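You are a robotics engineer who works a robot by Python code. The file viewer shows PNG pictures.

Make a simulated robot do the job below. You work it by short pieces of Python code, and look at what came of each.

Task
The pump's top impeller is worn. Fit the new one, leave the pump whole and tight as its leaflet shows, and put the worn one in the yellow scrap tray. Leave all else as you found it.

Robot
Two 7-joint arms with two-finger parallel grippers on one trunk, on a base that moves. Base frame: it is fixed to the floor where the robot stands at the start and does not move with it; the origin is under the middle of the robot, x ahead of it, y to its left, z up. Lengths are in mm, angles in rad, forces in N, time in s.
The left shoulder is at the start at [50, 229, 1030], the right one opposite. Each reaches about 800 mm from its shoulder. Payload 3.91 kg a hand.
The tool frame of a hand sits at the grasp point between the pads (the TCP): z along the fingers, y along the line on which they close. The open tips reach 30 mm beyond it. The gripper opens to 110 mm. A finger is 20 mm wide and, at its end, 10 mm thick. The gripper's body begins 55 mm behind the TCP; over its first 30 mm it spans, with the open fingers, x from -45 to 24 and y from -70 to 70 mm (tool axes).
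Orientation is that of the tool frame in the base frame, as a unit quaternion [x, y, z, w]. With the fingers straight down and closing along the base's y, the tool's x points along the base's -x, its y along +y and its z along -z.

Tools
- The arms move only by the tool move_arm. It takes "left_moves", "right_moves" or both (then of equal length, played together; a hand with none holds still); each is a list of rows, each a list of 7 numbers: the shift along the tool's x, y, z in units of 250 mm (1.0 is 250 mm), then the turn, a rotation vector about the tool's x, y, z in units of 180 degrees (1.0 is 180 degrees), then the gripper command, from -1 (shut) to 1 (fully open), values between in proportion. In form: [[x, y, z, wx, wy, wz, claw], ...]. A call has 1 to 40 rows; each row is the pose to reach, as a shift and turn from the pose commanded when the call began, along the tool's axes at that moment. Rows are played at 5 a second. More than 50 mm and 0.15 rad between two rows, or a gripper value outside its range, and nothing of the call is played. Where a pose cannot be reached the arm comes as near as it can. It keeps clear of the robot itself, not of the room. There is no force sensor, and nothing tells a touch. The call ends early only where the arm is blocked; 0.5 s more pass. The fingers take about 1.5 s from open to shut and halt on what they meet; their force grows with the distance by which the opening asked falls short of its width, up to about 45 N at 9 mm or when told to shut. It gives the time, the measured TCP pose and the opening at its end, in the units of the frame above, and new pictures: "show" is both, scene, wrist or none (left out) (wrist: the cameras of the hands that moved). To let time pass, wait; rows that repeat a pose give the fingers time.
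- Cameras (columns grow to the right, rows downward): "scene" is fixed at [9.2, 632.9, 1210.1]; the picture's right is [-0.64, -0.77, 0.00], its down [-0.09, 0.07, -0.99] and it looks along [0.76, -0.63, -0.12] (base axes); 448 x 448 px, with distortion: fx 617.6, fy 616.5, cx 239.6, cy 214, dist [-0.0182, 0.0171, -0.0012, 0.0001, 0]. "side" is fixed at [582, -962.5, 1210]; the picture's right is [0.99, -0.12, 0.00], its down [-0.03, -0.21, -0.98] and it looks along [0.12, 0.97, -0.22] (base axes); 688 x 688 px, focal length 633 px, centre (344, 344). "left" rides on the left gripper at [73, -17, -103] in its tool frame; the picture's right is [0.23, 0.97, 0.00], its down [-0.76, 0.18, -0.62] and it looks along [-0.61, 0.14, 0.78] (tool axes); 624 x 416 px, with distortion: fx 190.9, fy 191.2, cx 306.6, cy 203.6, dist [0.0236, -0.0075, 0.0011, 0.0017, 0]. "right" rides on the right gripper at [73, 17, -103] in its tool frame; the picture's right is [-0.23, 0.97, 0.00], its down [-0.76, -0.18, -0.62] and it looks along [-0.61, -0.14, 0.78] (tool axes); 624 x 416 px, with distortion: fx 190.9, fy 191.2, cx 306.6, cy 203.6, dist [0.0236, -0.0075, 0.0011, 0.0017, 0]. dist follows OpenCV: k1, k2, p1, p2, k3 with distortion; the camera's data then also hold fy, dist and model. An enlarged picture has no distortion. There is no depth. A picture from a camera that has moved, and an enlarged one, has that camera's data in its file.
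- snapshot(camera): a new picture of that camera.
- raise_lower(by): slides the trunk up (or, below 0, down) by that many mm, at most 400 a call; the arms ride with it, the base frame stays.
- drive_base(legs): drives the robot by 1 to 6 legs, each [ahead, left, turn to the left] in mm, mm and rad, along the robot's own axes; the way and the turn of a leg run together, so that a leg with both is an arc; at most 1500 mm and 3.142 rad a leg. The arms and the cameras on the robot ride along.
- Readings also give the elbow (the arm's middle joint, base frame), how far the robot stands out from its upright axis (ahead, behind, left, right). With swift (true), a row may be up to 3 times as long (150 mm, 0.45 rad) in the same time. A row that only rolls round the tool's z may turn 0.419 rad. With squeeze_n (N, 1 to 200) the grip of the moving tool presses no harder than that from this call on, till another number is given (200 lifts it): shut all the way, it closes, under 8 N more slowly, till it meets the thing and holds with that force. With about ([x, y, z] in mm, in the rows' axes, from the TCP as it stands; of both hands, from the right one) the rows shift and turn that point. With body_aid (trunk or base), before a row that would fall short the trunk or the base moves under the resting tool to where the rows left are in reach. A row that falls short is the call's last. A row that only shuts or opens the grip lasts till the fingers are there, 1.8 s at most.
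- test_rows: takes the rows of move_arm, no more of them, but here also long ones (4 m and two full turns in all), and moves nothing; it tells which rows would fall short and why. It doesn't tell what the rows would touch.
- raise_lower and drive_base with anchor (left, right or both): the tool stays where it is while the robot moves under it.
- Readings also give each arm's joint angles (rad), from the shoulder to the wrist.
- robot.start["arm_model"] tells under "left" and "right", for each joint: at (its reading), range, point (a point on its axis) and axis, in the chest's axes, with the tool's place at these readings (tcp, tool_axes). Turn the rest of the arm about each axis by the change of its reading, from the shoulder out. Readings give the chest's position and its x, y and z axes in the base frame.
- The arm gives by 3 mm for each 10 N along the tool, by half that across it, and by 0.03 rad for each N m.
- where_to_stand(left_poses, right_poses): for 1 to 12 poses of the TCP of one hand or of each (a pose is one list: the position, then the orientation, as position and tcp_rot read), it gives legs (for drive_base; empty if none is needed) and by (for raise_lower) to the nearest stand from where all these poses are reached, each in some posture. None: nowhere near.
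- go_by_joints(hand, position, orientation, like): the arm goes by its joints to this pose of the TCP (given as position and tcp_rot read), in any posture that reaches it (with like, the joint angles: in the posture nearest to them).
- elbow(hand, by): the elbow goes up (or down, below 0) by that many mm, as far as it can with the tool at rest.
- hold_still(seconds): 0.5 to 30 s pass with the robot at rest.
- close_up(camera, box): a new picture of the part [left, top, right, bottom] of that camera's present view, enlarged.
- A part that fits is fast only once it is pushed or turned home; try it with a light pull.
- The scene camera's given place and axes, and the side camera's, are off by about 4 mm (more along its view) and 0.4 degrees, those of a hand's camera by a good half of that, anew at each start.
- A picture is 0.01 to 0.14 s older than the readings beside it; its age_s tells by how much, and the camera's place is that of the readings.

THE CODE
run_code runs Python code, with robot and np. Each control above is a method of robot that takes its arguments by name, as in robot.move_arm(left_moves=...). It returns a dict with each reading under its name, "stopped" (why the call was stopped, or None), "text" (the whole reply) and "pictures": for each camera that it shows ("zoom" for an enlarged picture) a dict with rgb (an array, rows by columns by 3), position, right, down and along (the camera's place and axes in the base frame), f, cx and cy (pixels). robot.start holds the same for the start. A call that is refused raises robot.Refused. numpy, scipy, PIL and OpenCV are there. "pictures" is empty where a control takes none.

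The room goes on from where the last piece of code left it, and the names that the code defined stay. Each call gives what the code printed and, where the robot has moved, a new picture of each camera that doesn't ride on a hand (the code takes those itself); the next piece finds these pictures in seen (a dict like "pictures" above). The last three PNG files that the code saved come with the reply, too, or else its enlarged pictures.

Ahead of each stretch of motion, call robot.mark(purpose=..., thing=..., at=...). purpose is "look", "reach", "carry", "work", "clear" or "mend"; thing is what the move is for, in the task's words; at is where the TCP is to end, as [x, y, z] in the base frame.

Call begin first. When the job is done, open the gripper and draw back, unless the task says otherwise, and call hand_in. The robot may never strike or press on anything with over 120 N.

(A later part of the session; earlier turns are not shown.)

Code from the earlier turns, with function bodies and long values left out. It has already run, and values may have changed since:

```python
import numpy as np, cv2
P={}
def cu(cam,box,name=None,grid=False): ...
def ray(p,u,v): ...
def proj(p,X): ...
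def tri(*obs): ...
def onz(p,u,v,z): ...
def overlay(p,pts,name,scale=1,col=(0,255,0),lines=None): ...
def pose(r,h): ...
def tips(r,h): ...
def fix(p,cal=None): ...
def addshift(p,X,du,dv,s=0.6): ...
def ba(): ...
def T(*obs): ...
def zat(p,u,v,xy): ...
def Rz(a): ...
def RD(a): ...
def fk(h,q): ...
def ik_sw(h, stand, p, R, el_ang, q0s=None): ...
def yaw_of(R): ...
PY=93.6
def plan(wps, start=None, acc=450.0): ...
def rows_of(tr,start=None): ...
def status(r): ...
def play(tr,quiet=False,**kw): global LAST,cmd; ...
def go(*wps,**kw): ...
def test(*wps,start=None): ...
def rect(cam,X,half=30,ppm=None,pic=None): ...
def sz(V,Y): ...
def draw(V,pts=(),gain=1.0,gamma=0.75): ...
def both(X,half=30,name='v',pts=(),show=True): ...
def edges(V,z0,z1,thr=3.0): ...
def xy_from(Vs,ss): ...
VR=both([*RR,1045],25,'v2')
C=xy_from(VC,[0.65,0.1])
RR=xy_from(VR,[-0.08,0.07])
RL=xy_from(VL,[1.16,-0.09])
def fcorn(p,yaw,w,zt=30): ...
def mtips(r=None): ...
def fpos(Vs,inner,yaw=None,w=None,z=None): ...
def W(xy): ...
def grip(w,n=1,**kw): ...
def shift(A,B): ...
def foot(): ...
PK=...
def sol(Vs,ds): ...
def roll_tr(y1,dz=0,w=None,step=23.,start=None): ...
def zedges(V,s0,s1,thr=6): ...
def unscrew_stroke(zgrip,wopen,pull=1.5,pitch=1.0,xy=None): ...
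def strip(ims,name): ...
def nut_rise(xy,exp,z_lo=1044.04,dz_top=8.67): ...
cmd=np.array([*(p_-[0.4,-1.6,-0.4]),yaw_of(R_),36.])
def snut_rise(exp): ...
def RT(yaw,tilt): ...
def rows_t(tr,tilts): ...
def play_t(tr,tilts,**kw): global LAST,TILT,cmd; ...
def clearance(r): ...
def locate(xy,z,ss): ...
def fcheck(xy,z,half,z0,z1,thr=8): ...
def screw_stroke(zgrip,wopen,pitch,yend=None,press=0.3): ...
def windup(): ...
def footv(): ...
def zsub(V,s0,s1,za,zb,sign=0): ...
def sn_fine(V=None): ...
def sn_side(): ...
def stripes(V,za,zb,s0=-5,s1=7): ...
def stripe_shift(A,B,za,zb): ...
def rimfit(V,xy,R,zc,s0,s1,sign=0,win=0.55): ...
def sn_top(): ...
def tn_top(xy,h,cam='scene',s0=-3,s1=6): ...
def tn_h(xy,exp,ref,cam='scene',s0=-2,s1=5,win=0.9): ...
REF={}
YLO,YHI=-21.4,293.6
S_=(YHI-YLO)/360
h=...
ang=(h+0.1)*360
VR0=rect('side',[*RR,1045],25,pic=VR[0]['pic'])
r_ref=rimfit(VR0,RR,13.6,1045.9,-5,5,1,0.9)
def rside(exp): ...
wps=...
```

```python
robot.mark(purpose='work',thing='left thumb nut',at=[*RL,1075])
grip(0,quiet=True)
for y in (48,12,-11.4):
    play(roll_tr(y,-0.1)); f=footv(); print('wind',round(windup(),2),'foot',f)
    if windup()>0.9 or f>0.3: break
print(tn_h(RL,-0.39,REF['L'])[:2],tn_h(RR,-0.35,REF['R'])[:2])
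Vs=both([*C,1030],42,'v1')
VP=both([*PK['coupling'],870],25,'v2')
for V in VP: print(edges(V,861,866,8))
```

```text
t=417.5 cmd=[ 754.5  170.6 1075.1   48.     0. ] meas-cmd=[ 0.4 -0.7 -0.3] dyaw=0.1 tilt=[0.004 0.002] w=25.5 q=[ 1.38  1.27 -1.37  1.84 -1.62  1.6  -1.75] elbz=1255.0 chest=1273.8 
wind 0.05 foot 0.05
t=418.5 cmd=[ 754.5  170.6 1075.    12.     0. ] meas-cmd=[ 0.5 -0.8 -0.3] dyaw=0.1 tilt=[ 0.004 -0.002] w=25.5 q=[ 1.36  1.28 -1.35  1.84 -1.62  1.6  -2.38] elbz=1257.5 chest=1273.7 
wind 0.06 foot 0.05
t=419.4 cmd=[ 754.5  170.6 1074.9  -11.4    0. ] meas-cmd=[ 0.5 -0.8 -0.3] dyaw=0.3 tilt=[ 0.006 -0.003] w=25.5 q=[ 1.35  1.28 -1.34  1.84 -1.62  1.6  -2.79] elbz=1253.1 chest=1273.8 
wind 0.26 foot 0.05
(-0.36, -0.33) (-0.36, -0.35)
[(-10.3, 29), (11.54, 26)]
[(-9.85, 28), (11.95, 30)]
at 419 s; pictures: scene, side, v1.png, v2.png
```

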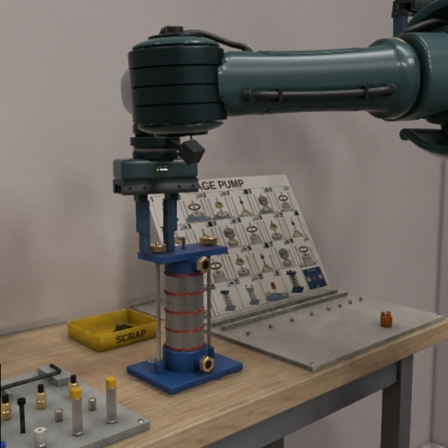

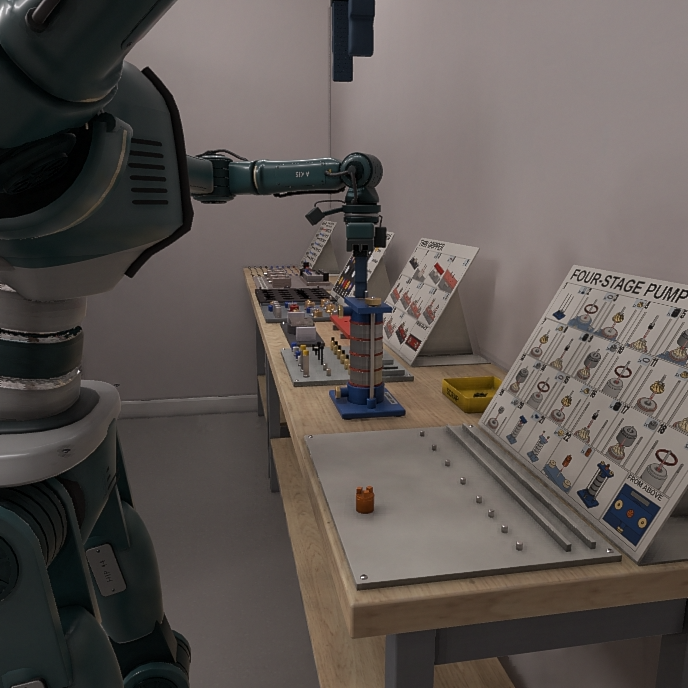

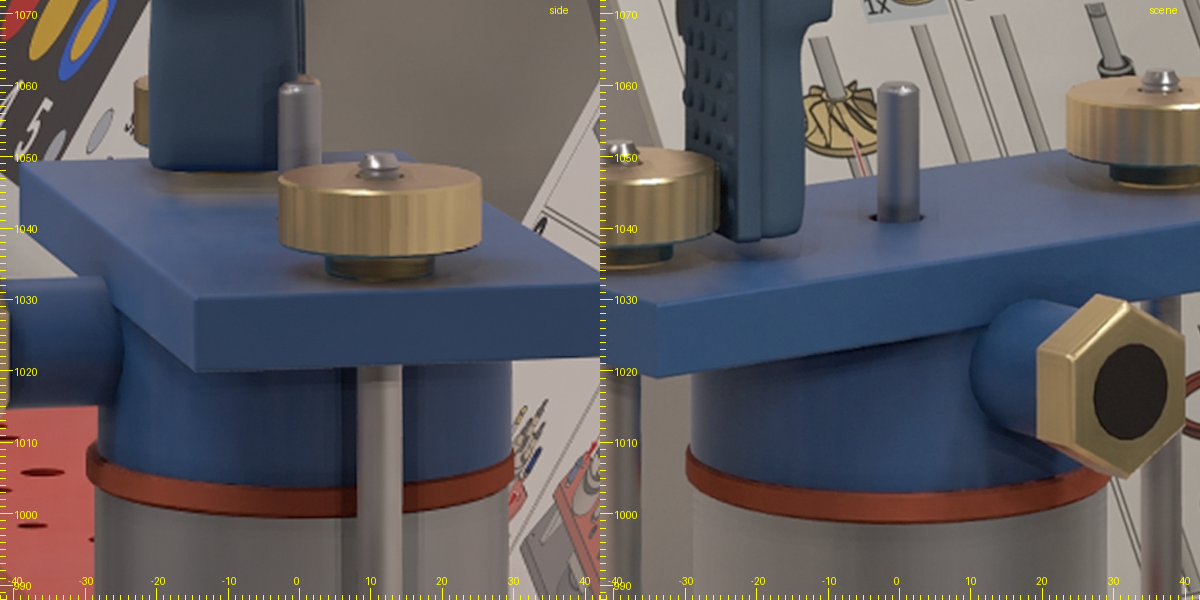

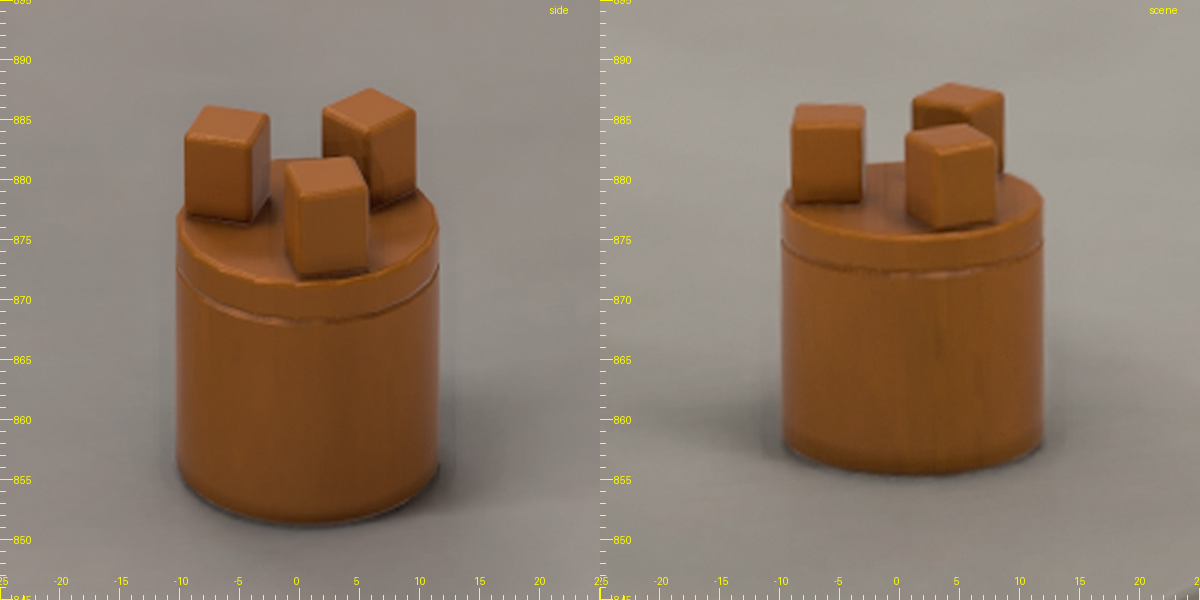

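```python
CP=locate(PK['coupling'],870,[0.62,1.05]); print(CP)
robot.mark(purpose='clear',thing='left thumb nut',at=[*RL,1110])
grip(36,quiet=True)
robot.mark(purpose='reach',thing='pump coupling',at=[*CP,891])
wps=[(None,None,1095,None,None,100),(None,None,1116,-5,None,180,12),(728,-40,1112,45,34,230,45),(CP[0],CP[1]+3.4,945,PY,34,230,20),(None,None,915,None,None,110),(None,None,891.3,None,None,60)]
test(*wps); r=go(*wps); print(r['left_elbow'])
Vs=fcheck(CP,880,35,892,898)
```

```text
[ 692.28 -287.14]
20 every row is in reach
t=424.3 cmd=[ 692.3 -283.7  891.3   93.6   34. ] meas-cmd=[-0.6 -1.4 -0.1] dyaw=-0.0 tilt=[0.004 0.002] w=34.5 q=[ 1.1   0.03 -1.67  1.5  -2.04  1.44  0.02] elbz=1128.1 chest=1269.8 
[660.6, 13.2, 1128.1]
side [(-33.98, 63), (-16.39, 43), (-16.0, 25), (14.5, 69), (32.93, 59)] expect [-29.33 -15.58  14.96  29.63]
scene [(-30.8, 47), (-8.48, 74), (11.33, 75), (33.9, 66)] expect [-28.73  -9.48   9.79  29.07]
at 424 s; pictures: scene, side, v1.png
```

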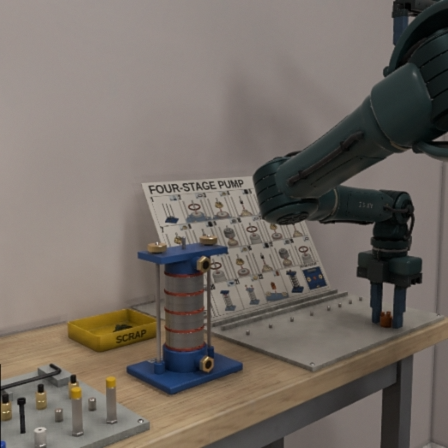

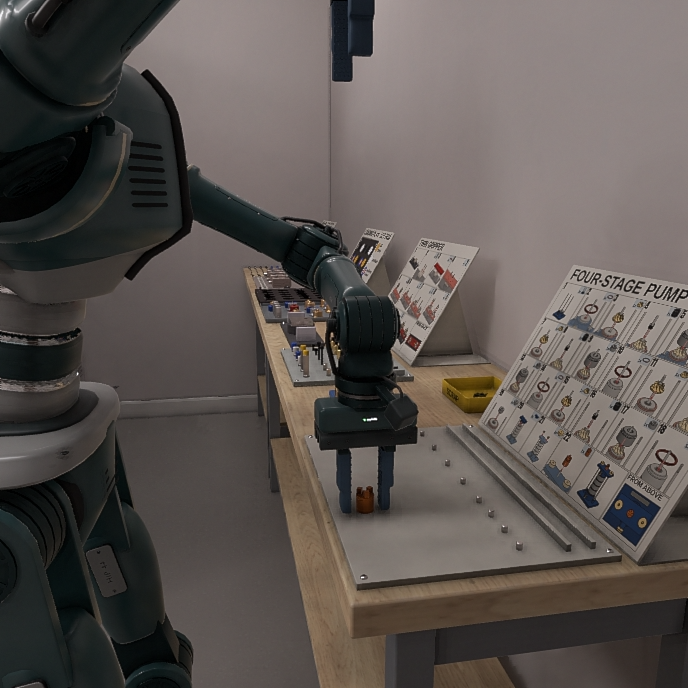

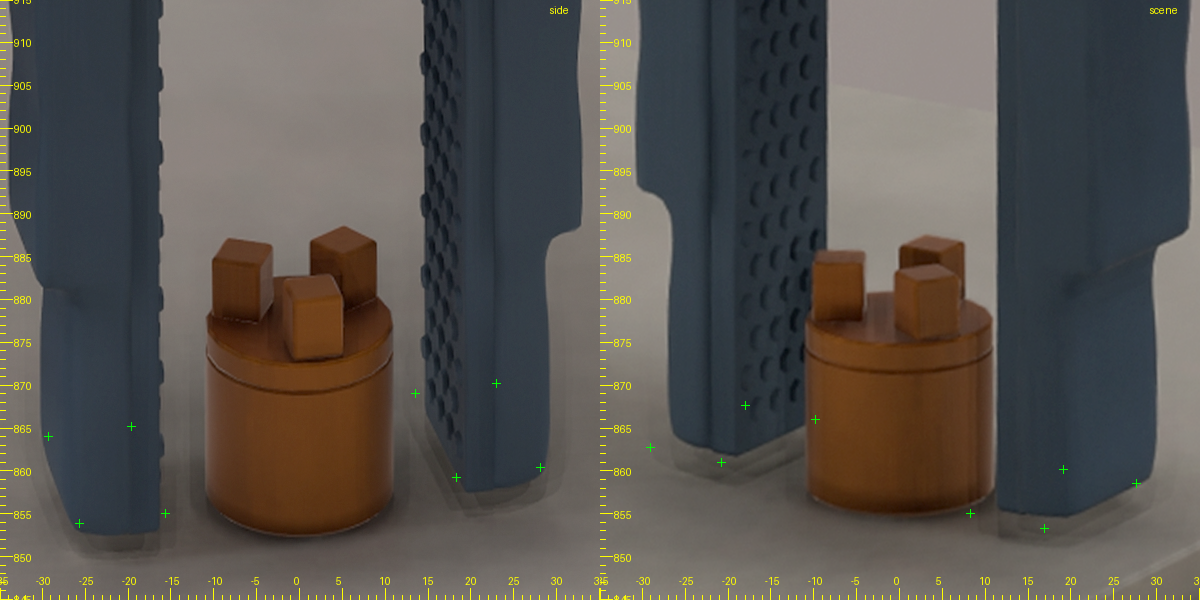

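```python
d=sol(Vs,[-0.55,1.25]); print(d)
robot.mark(purpose='carry',thing='pump coupling',at=[*C,1078])
q=cmd.copy(); q[:2]-=0.6*d; q2=q.copy(); q2[4]=0; play(np.array([q,q2]))
r=go((None,None,902,None,None,50),(None,None,955,None,None,150,20),(735,-40,1126,None,None,230,45),(757.7,122.3,1123,None,None,200,15),(None,None,1098,None,None,70))
Vs=both([*C,1068],20,'v1')
for V in Vs: print(V['cam'],edges(V,1065,1066.5,10),edges(V,1072,1078,10))
```

```text
[-0.73813987 -1.10357888]
t=425.0 cmd=[ 692.7 -283.1  891.3   93.6    0. ] meas-cmd=[ 0.3 -0.5 -0.9] dyaw=-0.0 tilt=[0.004 0.002] w=20.8 q=[ 1.11  0.03 -1.67  1.51 -2.04  1.44  0.01] elbz=1130.2 chest=1269.8 
t=428.6 cmd=[ 757.7  122.3 1098.    93.6    0. ] meas-cmd=[-1.1 -0.2 -1.1] dyaw=-0.0 tilt=[0.004 0.002] w=20.8 q=[ 1.35  1.18 -1.26  1.89 -1.62  1.69 -0.81] elbz=1252.5 chest=1275.3 
side [(-19.23, 14), (-19.04, 14), (-15.99, 12), (-14.9, 16), (-14.42, 21), (-14.06, 10), (-13.66, 11), (-13.36, 17), (-13.03, 36), (-12.68, 33), (-11.75, 24), (-9.49, 10), (10.25, 29)] [(-9.33, 20), (12.56, 10)]
scene [(-12.61, 60), (-12.11, 26), (-11.66, 28), (-1.5, 27), (19.33, 31)] [(-15.05, 10), (-11.81, 52), (-2.86, 11), (-1.54, 23), (19.85, 19)]
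at 429 s; pictures: scene, side, v1.png
```

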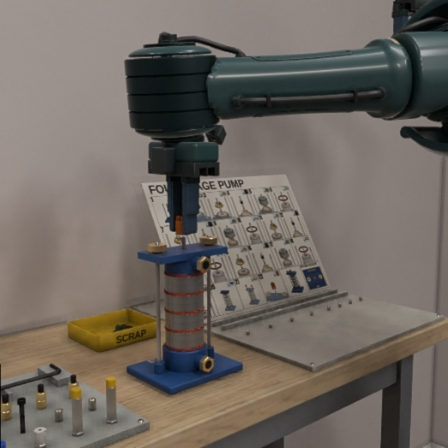

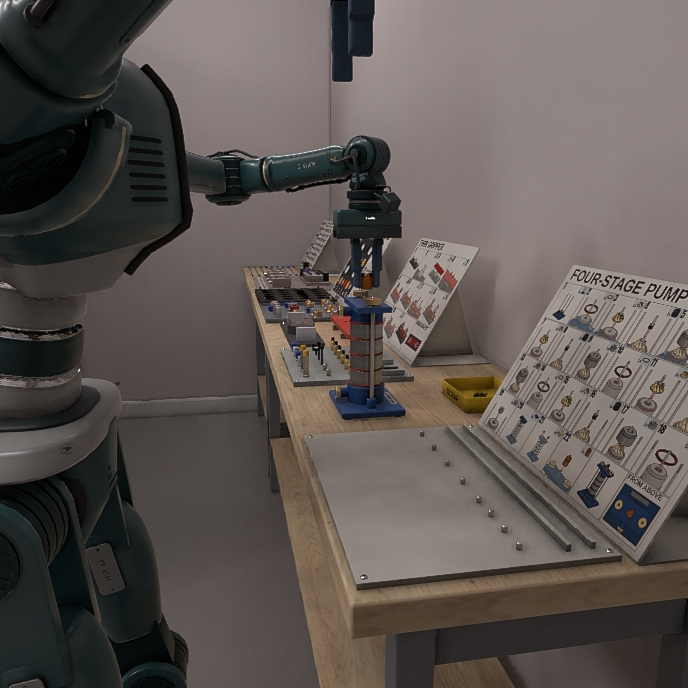

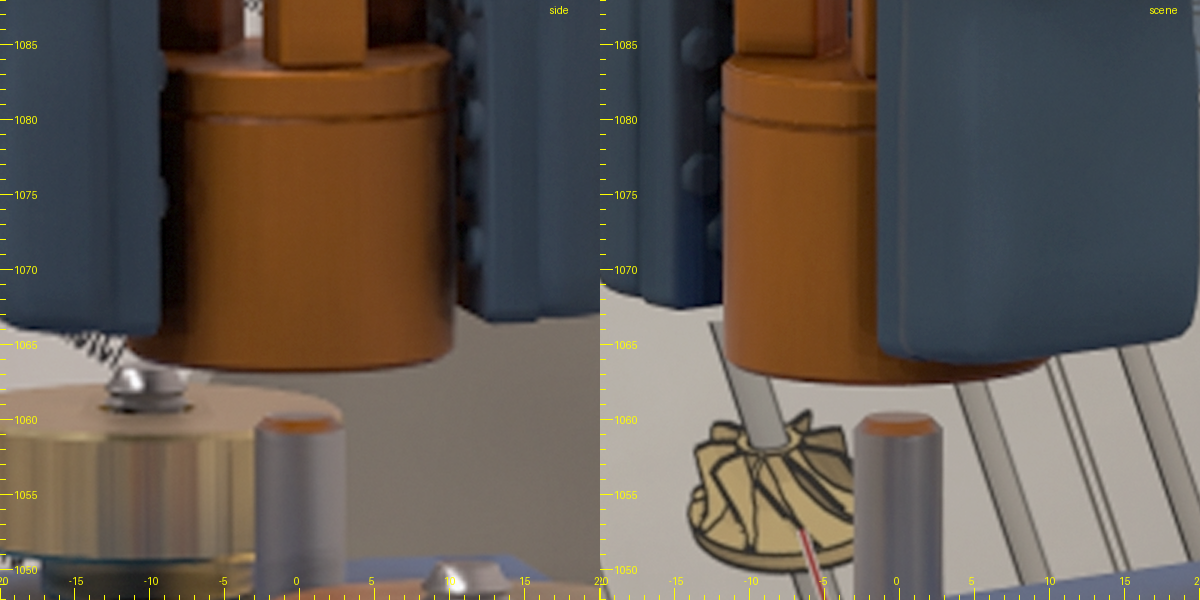

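```python
d=sol(Vs,[-0.65,-0.75]); print(d)
r=go((*(cmd[:2]-0.65*d),1095.5,None,None,10))
Vs=both([*C,1066],20,'v1')
for V in Vs: print(V['cam'],edges(V,1062.5,1063.5,10),edges(V,1070,1075,10))
```

```text
[-0.45939101  1.22434908]
t=429.4 cmd=[ 758.   121.5 1095.5   93.6    0. ] meas-cmd=[ 0.1 -0.3 -0.5] dyaw=0.2 tilt=[ 0.004 -0.001] w=20.8 q=[ 1.35  1.17 -1.27  1.89 -1.63  1.69 -0.81] elbz=1252.6 chest=1275.3 
side [(-17.95, 20), (-12.47, 35), (-11.31, 31), (-10.65, 52), (-8.59, 10), (11.32, 29)] [(-8.44, 18), (10.27, 13), (12.87, 10), (13.51, 11)]
scene [(-11.69, 75), (-11.24, 34), (-10.1, 34), (0.19, 19), (15.14, 12), (15.48, 12), (17.02, 13), (17.38, 30), (19.49, 11)] [(-19.24, 102), (-13.46, 12), (-10.25, 59), (-1.3, 10), (0.06, 25)]
at 429 s; pictures: scene, side, v1.png
```

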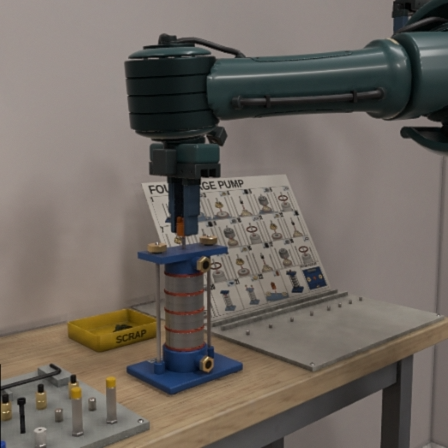

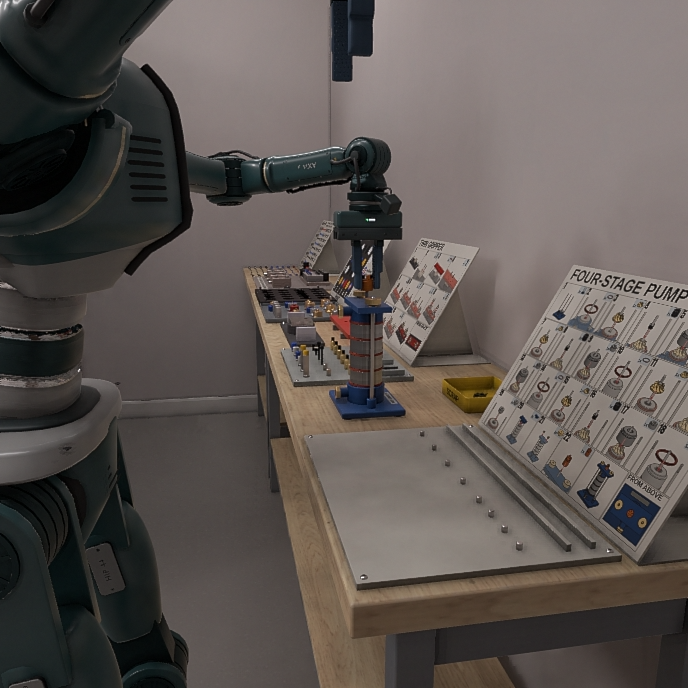

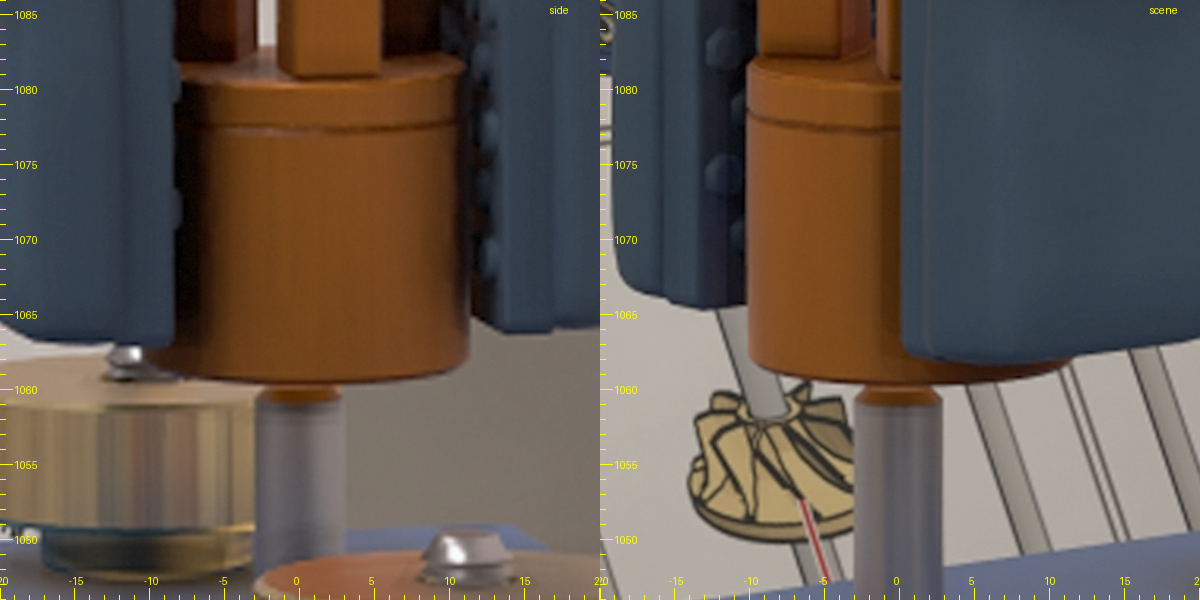

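```python
q1=cmd.copy(); q1[0]-=0.05; q1[1]+=0.3; q1[2]=1095.2
play(np.vstack([q1,plan([(None,None,1090.5,None,None,8)],start=q1)]))
Vs=both([*C,1062],20,'v1')
for V in Vs: print(V['cam'],edges(V,1057.5,1058.5,10),edges(V,1066,1070,10),zedges(V,-6,-4,12))
```

```text
t=430.5 cmd=[ 757.9  121.8 1090.5   93.6    0. ] meas-cmd=[-0.7  0.6 -0.5] dyaw=0.2 tilt=[ 0.001 -0.001] w=20.8 q=[ 1.34  1.17 -1.27  1.89 -1.63  1.68 -0.81] elbz=1253.5 chest=1275.2 
side [(-13.6, 14), (11.1, 27)] [(-8.35, 15), (13.08, 10), (13.4, 10)] [(1077.17, -16), (1076.77, -13), (1076.17, -15), (1075.63, 23), (1056.3, 25), (1055.9, -47), (1050.7, 12), (1048.1, 32)]
scene [(-13.76, 81), (-13.32, 18), (-12.81, 10), (-11.61, 13), (-11.25, 14), (-10.9, 14), (-0.83, 14), (12.09, 18), (12.54, 16), (12.92, 24), (16.71, 59), (17.12, 40), (18.58, 22), (19.01, 46)] [(-14.54, 10), (-11.33, 51), (-1.03, 27)] [(1077.23, -12), (1077.03, -12), (1075.9, -15), (1073.03, 19), (1072.43, -15), (1056.1, 34), (1055.7, -39), (1055.03, 15), (1053.63, -27), (1051.7, 47), (1051.23, -42), (1050.5, 39), (1050.03, -47), (1047.17, 26)]
at 430 s; pictures: scene, side, v1.png
```

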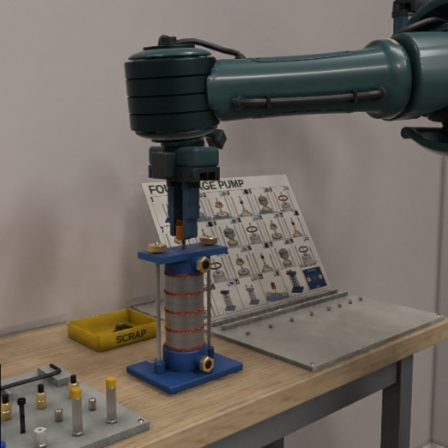

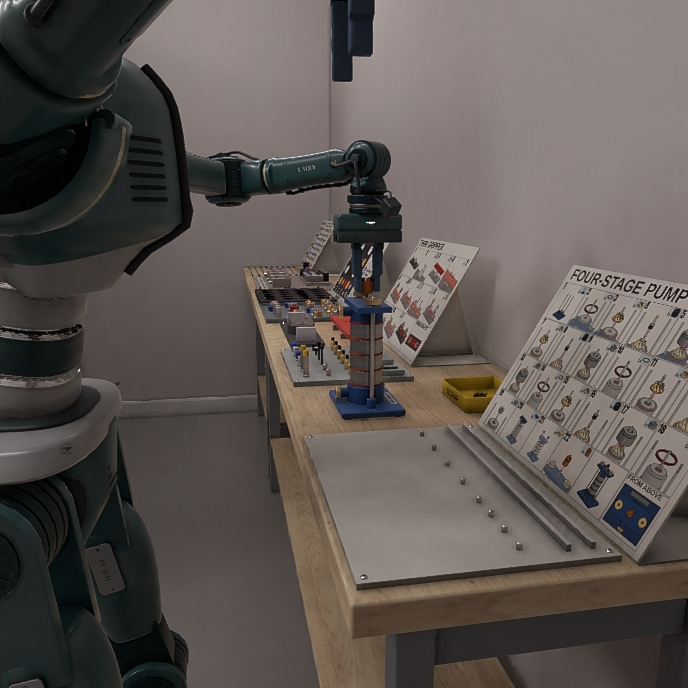

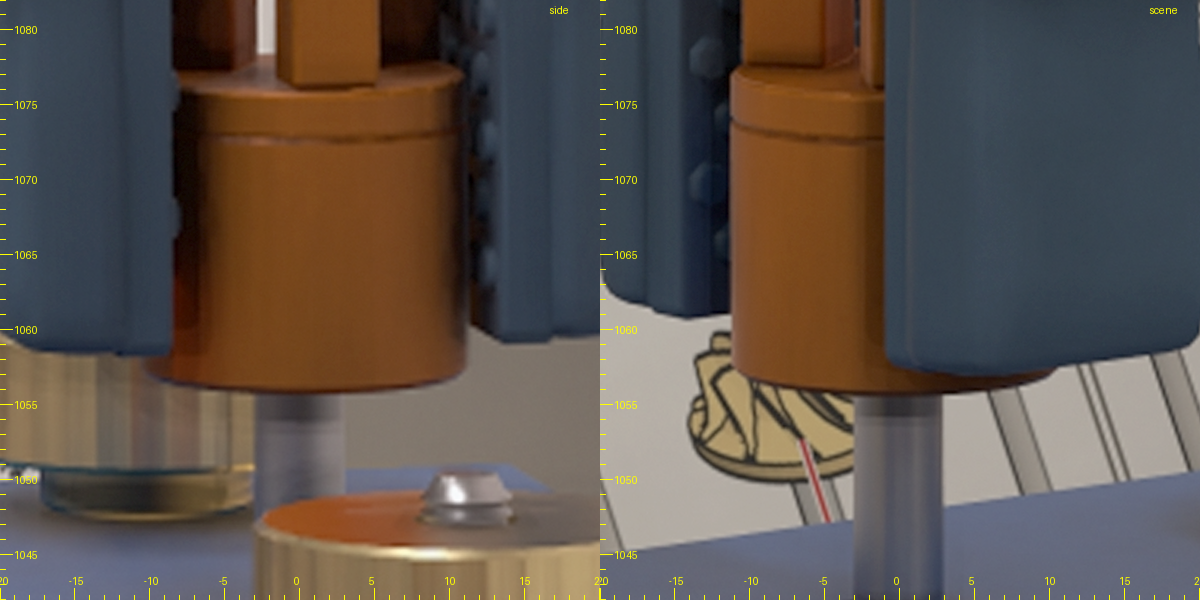

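```python
robot.mark(purpose='work',thing='pump coupling',at=[*C,1076])
def cp_h(pic=None,exp=0):
    V=rect('scene',[*C,1055],25,pic=pic); V2=rect('side',[*C,1055],25,pic=None if pic is None else VC0[0])
    return rimfit(V,C,10.9,1044.6+exp,-9,-3,1,1.0), rimfit(V2,C,10.9,1064+exp,-7,-2,0,0.8), V
r=go((None,None,1081,None,None,15),(None,None,1074.3,None,None,10))
Vs=both([*C,1055],25,'v1'); foot()
for V in Vs: print(V['cam'],zedges(V,-7,-4,8))
```

```text
t=432.1 cmd=[ 757.9  121.8 1074.3   93.6    0. ] meas-cmd=[-0.4 -0.5  3.6] dyaw=0.1 tilt=[0.006 0.003] w=20.8 q=[ 1.31  1.17 -1.28  1.89 -1.66  1.65 -0.81] elbz=1245.6 chest=1275.2 
foot shift (s,z): [(0.03, -0.01, 0.999), (-0.04, -0.0, 0.998)]
side [(1075.38, 24), (1074.62, -17), (1072.79, -8), (1072.12, 68), (1071.38, 38), (1064.54, -12), (1063.46, -14), (1063.04, 29), (1060.12, -10), (1043.71, 18), (1043.21, -46), (1042.62, 10), (1042.04, 10), (1039.79, 8), (1030.62, 14)]
scene [(1072.62, -38), (1071.71, -18), (1071.29, 20), (1064.88, -15), (1064.54, -11), (1063.38, -10), (1062.79, 9), (1060.54, 16), (1059.88, -14), (1043.71, 30), (1043.29, -33), (1033.21, 13)]
at 432 s; pictures: scene, side, v1.png
```

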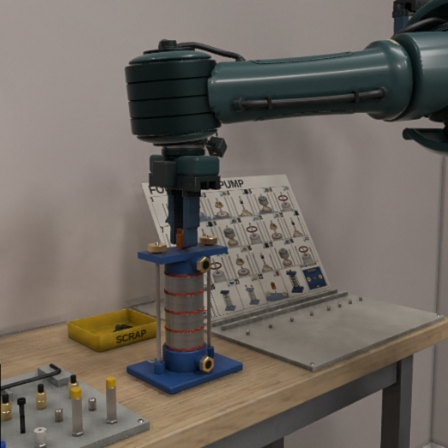

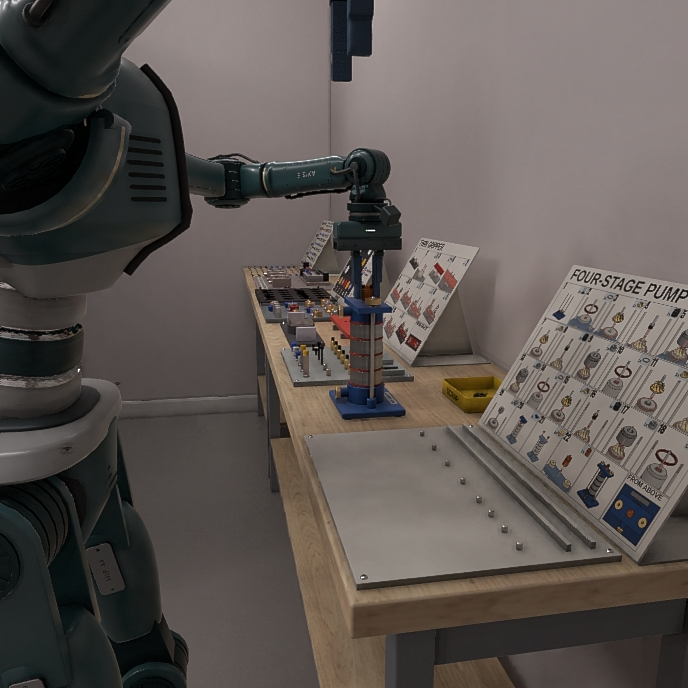

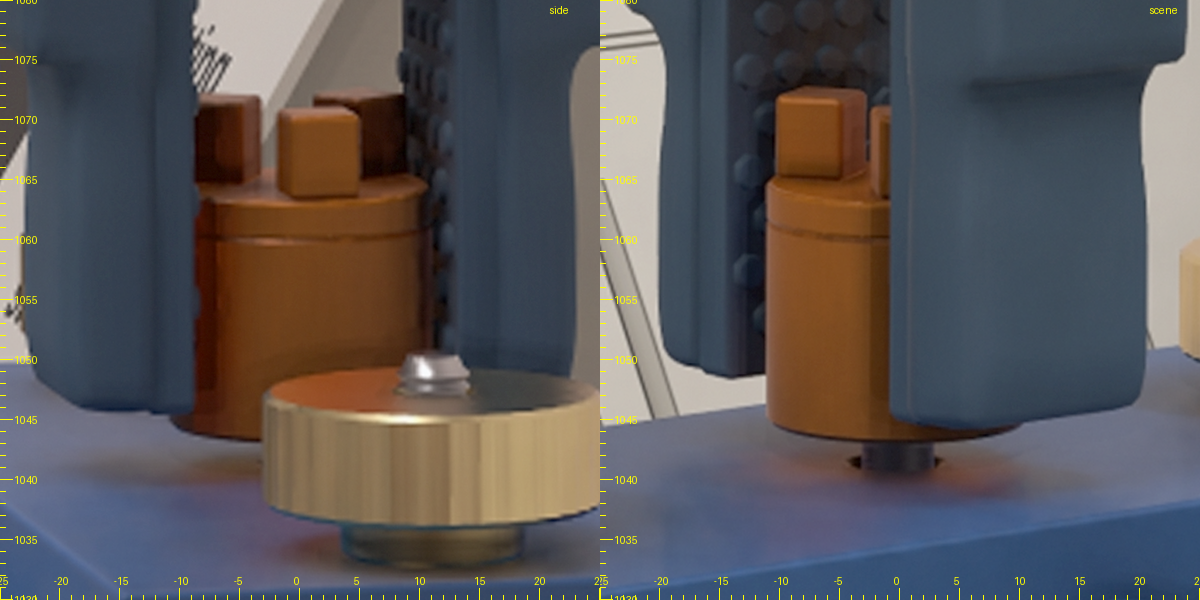

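```python
O=[rect('side',[*C,1055],25,pic=P['s1']),rect('scene',[*C,1055],25,pic=P['c1'])]
def cp_meas(Vs):
    return dict(scene_bot=rimfit(Vs[1],C,10.9,1044.9,-9,-3,1,1.0),scene_groove=rimfit(Vs[1],C,10.9,1061.3,-9,-3,-1,0.9),side_groove=rimfit(Vs[0],C,10.9,1061.3,-5,6,-1,0.9),side_jawfoot=zsub(Vs[0],0,3,1062.5,1064.2,1))
print(cp_meas(O)); print(cp_meas(Vs))
strip([draw(O[1]),draw(Vs[1])],'v1')
```

```text
{'scene_bot': 1044.873, 'scene_groove': 1061.208, 'side_groove': 1061.238, 'side_jawfoot': 1063.545}
{'scene_bot': 1045.382, 'scene_groove': 1061.402, 'side_groove': 1061.491, 'side_jawfoot': 1063.775}
at 432 s; pictures: v1.png
```

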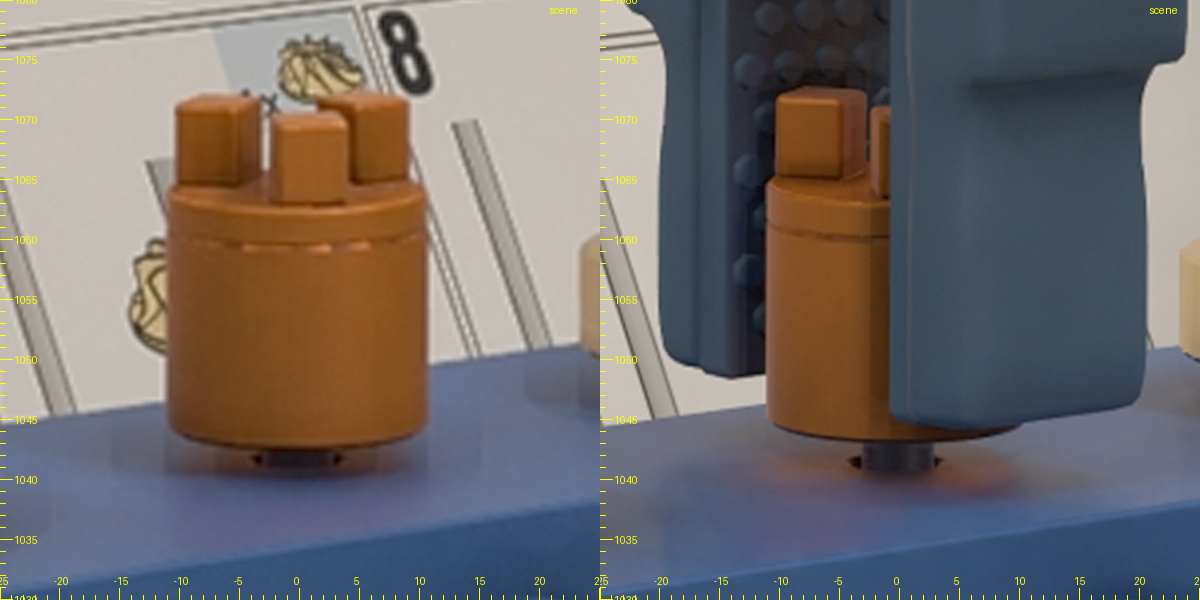

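```python
r=go((None,None,1070.2,None,None,8))
Vs=both([*C,1055],25,'v1'); print(cp_meas(Vs)); foot()
```

```text
t=432.9 cmd=[ 757.9  121.8 1070.2   93.6    0. ] meas-cmd=[ 0.4 -0.2  6.3] dyaw=0.1 tilt=[0.008 0.003] w=20.8 q=[ 1.31  1.17 -1.28  1.89 -1.66  1.64 -0.81] elbz=1242.5 chest=1275.9 
{'scene_bot': 1043.816, 'scene_groove': 1062.001, 'side_groove': 1060.883, 'side_jawfoot': 1062.712}
foot shift (s,z): [(0.03, -0.01, 0.999), (-0.04, -0.0, 0.999)]
at 433 s; pictures: scene, side, v1.png
```

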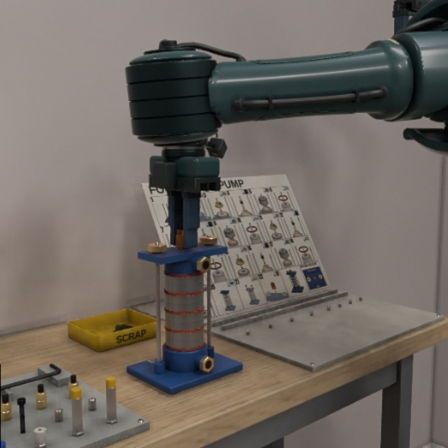

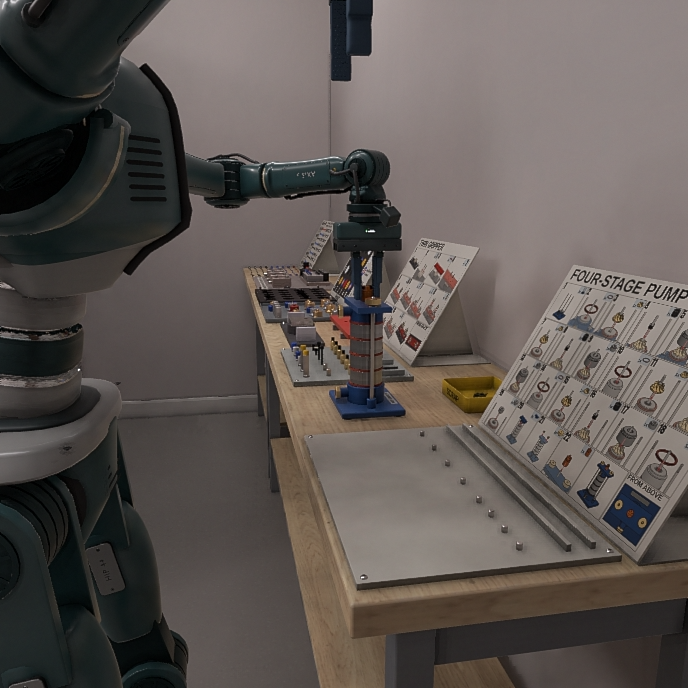

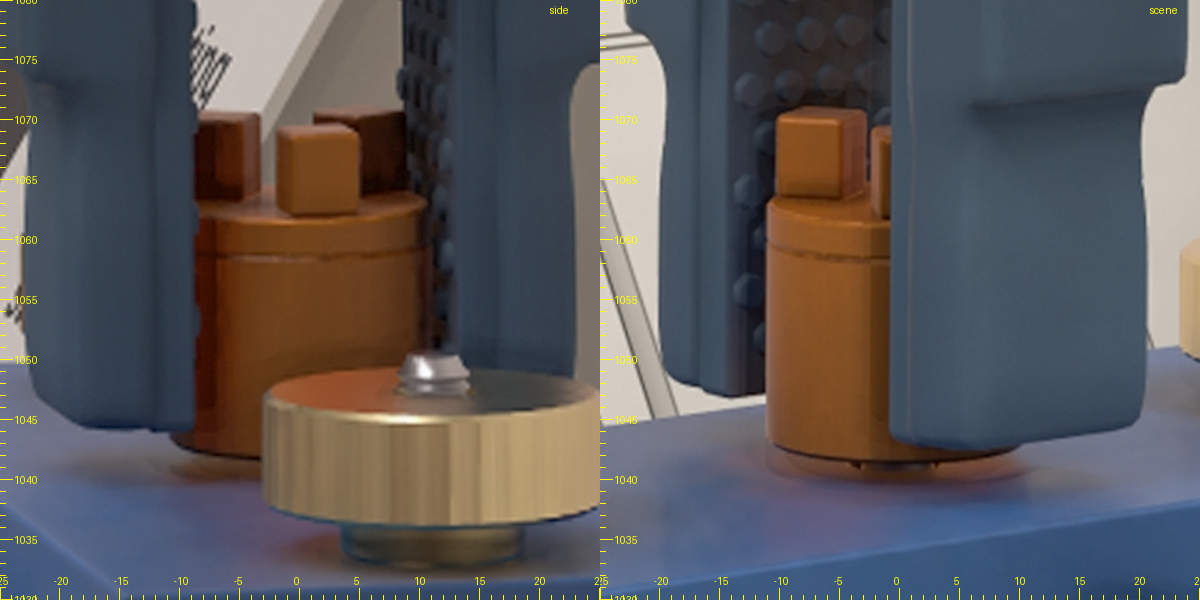

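```python
def cp_meas2(Vs,exp=0):
    return dict(scene_bot=round(rimfit(Vs[1],C,10.9,1044.87+exp,-9,-3,1,1.1)-1044.873,2),side_jaw=[z for z in zedges(Vs[0],0,3,10) if 1060<z[0]<1073])
print(cp_meas2(O))
r=go((None,None,1077.2,None,None,12))
Vs=both([*C,1055],25,'v1'); print(cp_meas2(Vs,-0.3))
r=go((None,None,1079.0,None,None,8))
Vs2=both([*C,1055],25,'v2'); print(cp_meas2(Vs2)); foot()
```

```text
{'scene_bot': 0.0, 'side_jaw': [(1072.04, -25), (1071.29, 29), (1070.79, -56), (1069.96, 35), (1063.54, 20), (1063.04, -37), (1062.54, 17)]}
t=433.7 cmd=[ 757.9  121.8 1077.2   93.6    0. ] meas-cmd=[ 0.5 -0.  -0.6] dyaw=0.0 tilt=[ 0.004 -0.001] w=20.8 q=[ 1.31  1.18 -1.28  1.89 -1.66  1.64 -0.81] elbz=1247.0 chest=1275.1 
{'scene_bot': -1.26, 'side_jaw': [(1070.38, 26), (1069.54, -49), (1068.88, 30), (1062.29, 21), (1061.79, -41), (1061.29, 20)]}
t=434.3 cmd=[ 757.9  121.8 1079.    93.6    0. ] meas-cmd=[ 0.6 -0.  -2.4] dyaw=0.0 tilt=[0. 0.] w=20.8 q=[ 1.31  1.17 -1.28  1.89 -1.65  1.65 -0.81] elbz=1244.3 chest=1275.2 
{'scene_bot': -1.09, 'side_jaw': [(1070.38, 27), (1069.62, -44), (1068.96, 29), (1062.38, 19), (1061.88, -36)]}
foot shift (s,z): [(0.03, -0.01, 0.999), (-0.04, -0.0, 0.998)]
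at 434 s; pictures: scene, side, v1.png, v2.png
```

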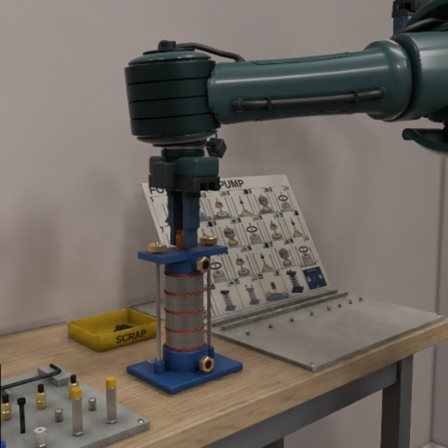

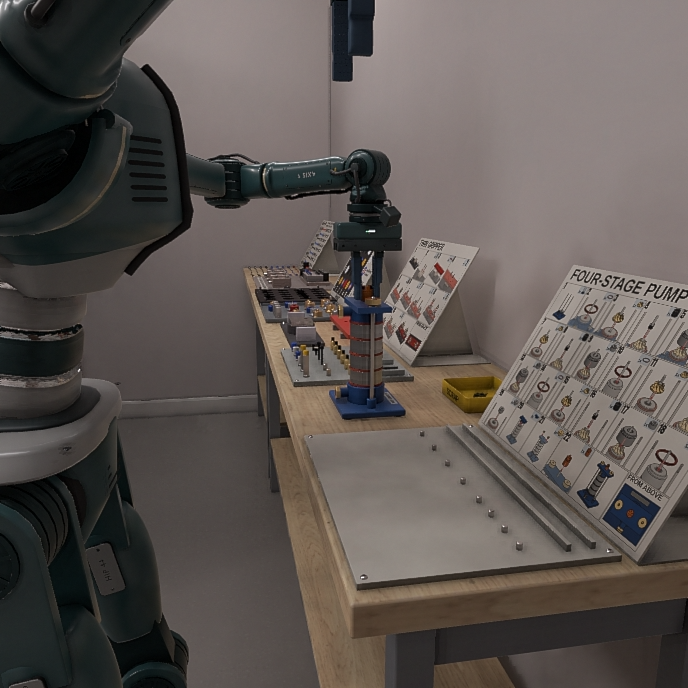

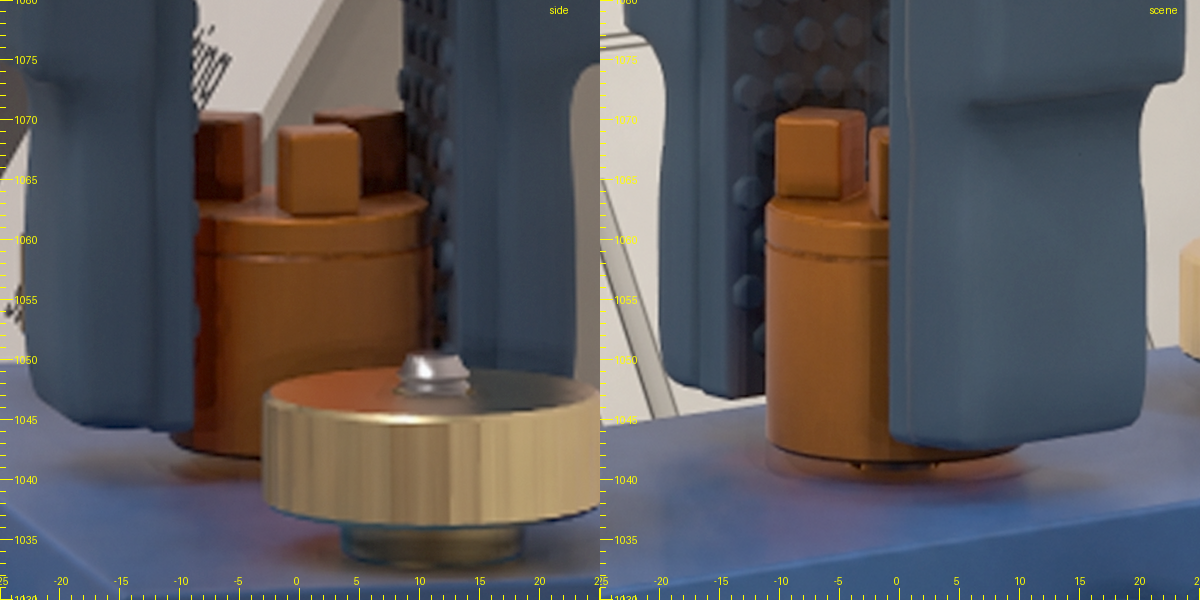

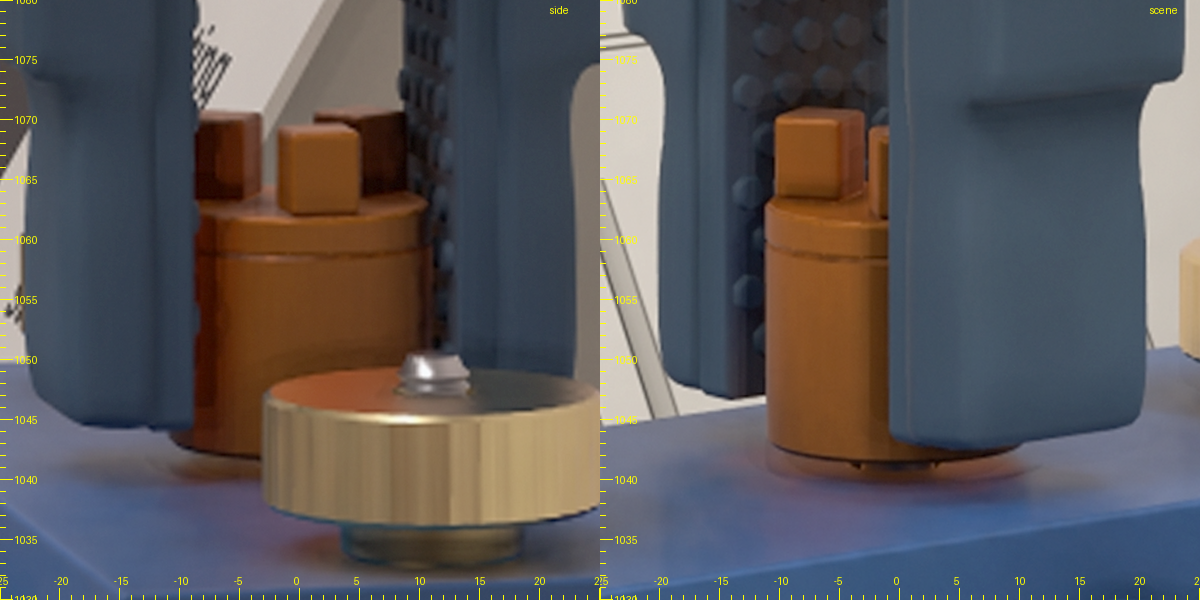

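```python
def cp_now(exp):
    Vs=both([*C,1055],25,'v1')
    a=rimfit(Vs[1],C,10.9,1044.87+exp,-9,-3,1,1.0)-1044.873
    b=zsub(Vs[0],0,3,1070.79+exp-0.6,1070.79+exp+0.9,-1)-zsub(O[0],0,3,1070.2,1071.1,-1)
    return round(a,2),round(b,2)
robot.mark(purpose='work',thing='pump coupling',at=[*C,1077.7])
e=-1.15; print(cp_now(e))
for dz in (0.8,0.5,0.4,0.4,0.4,0.4):
    q=cmd.copy(); q[2]+=dz; play(q)
    a,b=cp_now(e); print(a,b,'foot',footv()); e=b
    if max(a,b)>-0.85: break
```

```text
(-1.22, -1.15)
t=434.8 cmd=[ 757.9  121.8 1079.8   93.6    0. ] meas-cmd=[ 0.6 -0.  -3.1] dyaw=0.0 tilt=[0. 0.] w=20.8 q=[ 1.31  1.18 -1.28  1.89 -1.65  1.65 -0.81] elbz=1247.1 chest=1275.2 
-1.11 -1.01 foot 0.04
t=435.2 cmd=[ 757.9  121.8 1080.3   93.6    0. ] meas-cmd=[ 0.6 -0.  -3.5] dyaw=0.1 tilt=[0. 0.] w=20.8 q=[ 1.31  1.17 -1.28  1.89 -1.65  1.65 -0.81] elbz=1244.9 chest=1275.3 
-1.04 -0.97 foot 0.04
t=435.5 cmd=[ 757.9  121.8 1080.7   93.6    0. ] meas-cmd=[ 0.6 -0.1 -3.9] dyaw=0.1 tilt=[0.001 0.001] w=20.8 q=[ 1.31  1.17 -1.28  1.89 -1.66  1.65 -0.81] elbz=1244.9 chest=1276.3 
-0.95 -0.94 foot 0.04
t=435.8 cmd=[ 757.9  121.8 1081.1   93.6    0. ] meas-cmd=[ 0.6 -0.1 -4.2] dyaw=0.1 tilt=[0.001 0.001] w=20.8 q=[ 1.31  1.17 -1.28  1.89 -1.66  1.65 -0.81] elbz=1244.9 chest=1276.3 
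-0.9 -0.92 foot 0.04
t=436.2 cmd=[ 757.9  121.8 1081.5   93.6    0. ] meas-cmd=[ 0.6 -0.  -4.6] dyaw=-0.0 tilt=[0. 0.] w=20.8 q=[ 1.31  1.17 -1.28  1.89 -1.65  1.65 -0.81] elbz=1244.9 chest=1276.3 
-0.9 -0.91 foot 0.04
t=436.6 cmd=[ 757.9  121.8 1081.9   93.6    0. ] meas-cmd=[-0.2  0.2 -3.9] dyaw=-0.0 tilt=[-0.001 -0.001] w=20.8 q=[ 1.31  1.17 -1.28  1.89 -1.65  1.65 -0.81] elbz=1244.9 chest=1276.3 
-0.17 -0.08 foot 0.04
at 437 s; pictures: scene, side, v1.png
```

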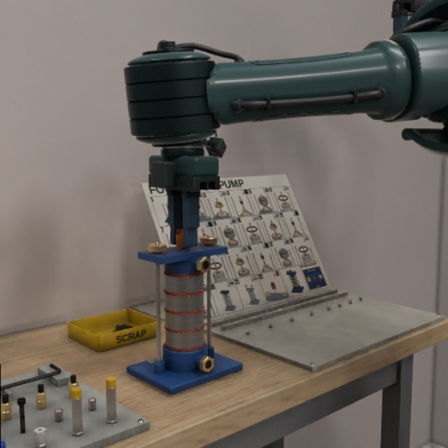

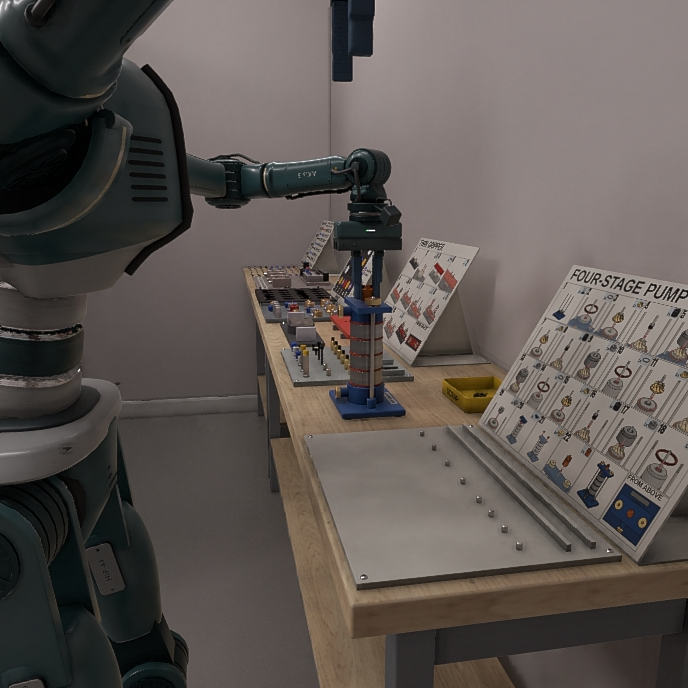

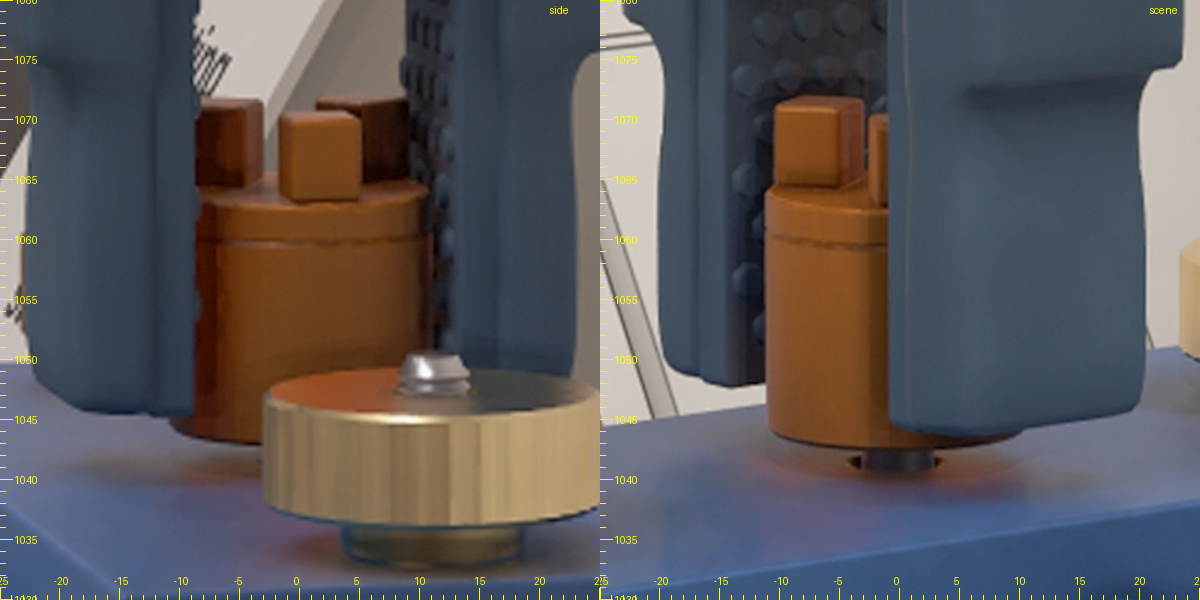

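```python
go((None,None,1077.3,None,None,15)); print(cp_now(-0.2))
robot.mark(purpose='clear',thing='pump coupling',at=[690,150,1165])
grip(40,quiet=True)
wps=[(None,None,1125,None,50,130,20),(690,150,1165,None,110,180)]
test(*wps); r=go(*wps)
print(cp_now(-0.2),tn_h(RL,-0.36,REF['L'])[:2],tn_h(RR,-0.35,REF['R'])[:2]); foot()
both([*C,965],120,'v2'); both([975,120,870],80,'v3'); both([*C,1035],65,'v1');
```

```text
t=437.2 cmd=[ 757.9  121.8 1077.3   93.6    0. ] meas-cmd=[-0.3  0.1  0.9] dyaw=0.2 tilt=[0.006 0.003] w=20.8 q=[ 1.31  1.17 -1.28  1.9  -1.66  1.65 -0.81] elbz=1242.9 chest=1276.5 
(0.19, 0.2)
6 every row is in reach
t=439.6 cmd=[ 690.   150.  1165.    93.6  110. ] meas-cmd=[-1.2  2.8 -0.6] dyaw=0.0 tilt=[0.006 0.   ] w=109.4 q=[ 1.42  1.39 -1.14  2.08 -1.45  1.83 -0.82] elbz=1276.1 chest=1276.2 
(0.21, 0.19) (-0.35, -0.34) (-0.36, -0.35)
foot shift (s,z): [(0.0, -0.01, 0.999), (-0.03, -0.0, 0.997)]
at 440 s; pictures: scene, side, v2.png, v3.png, v1.png
```

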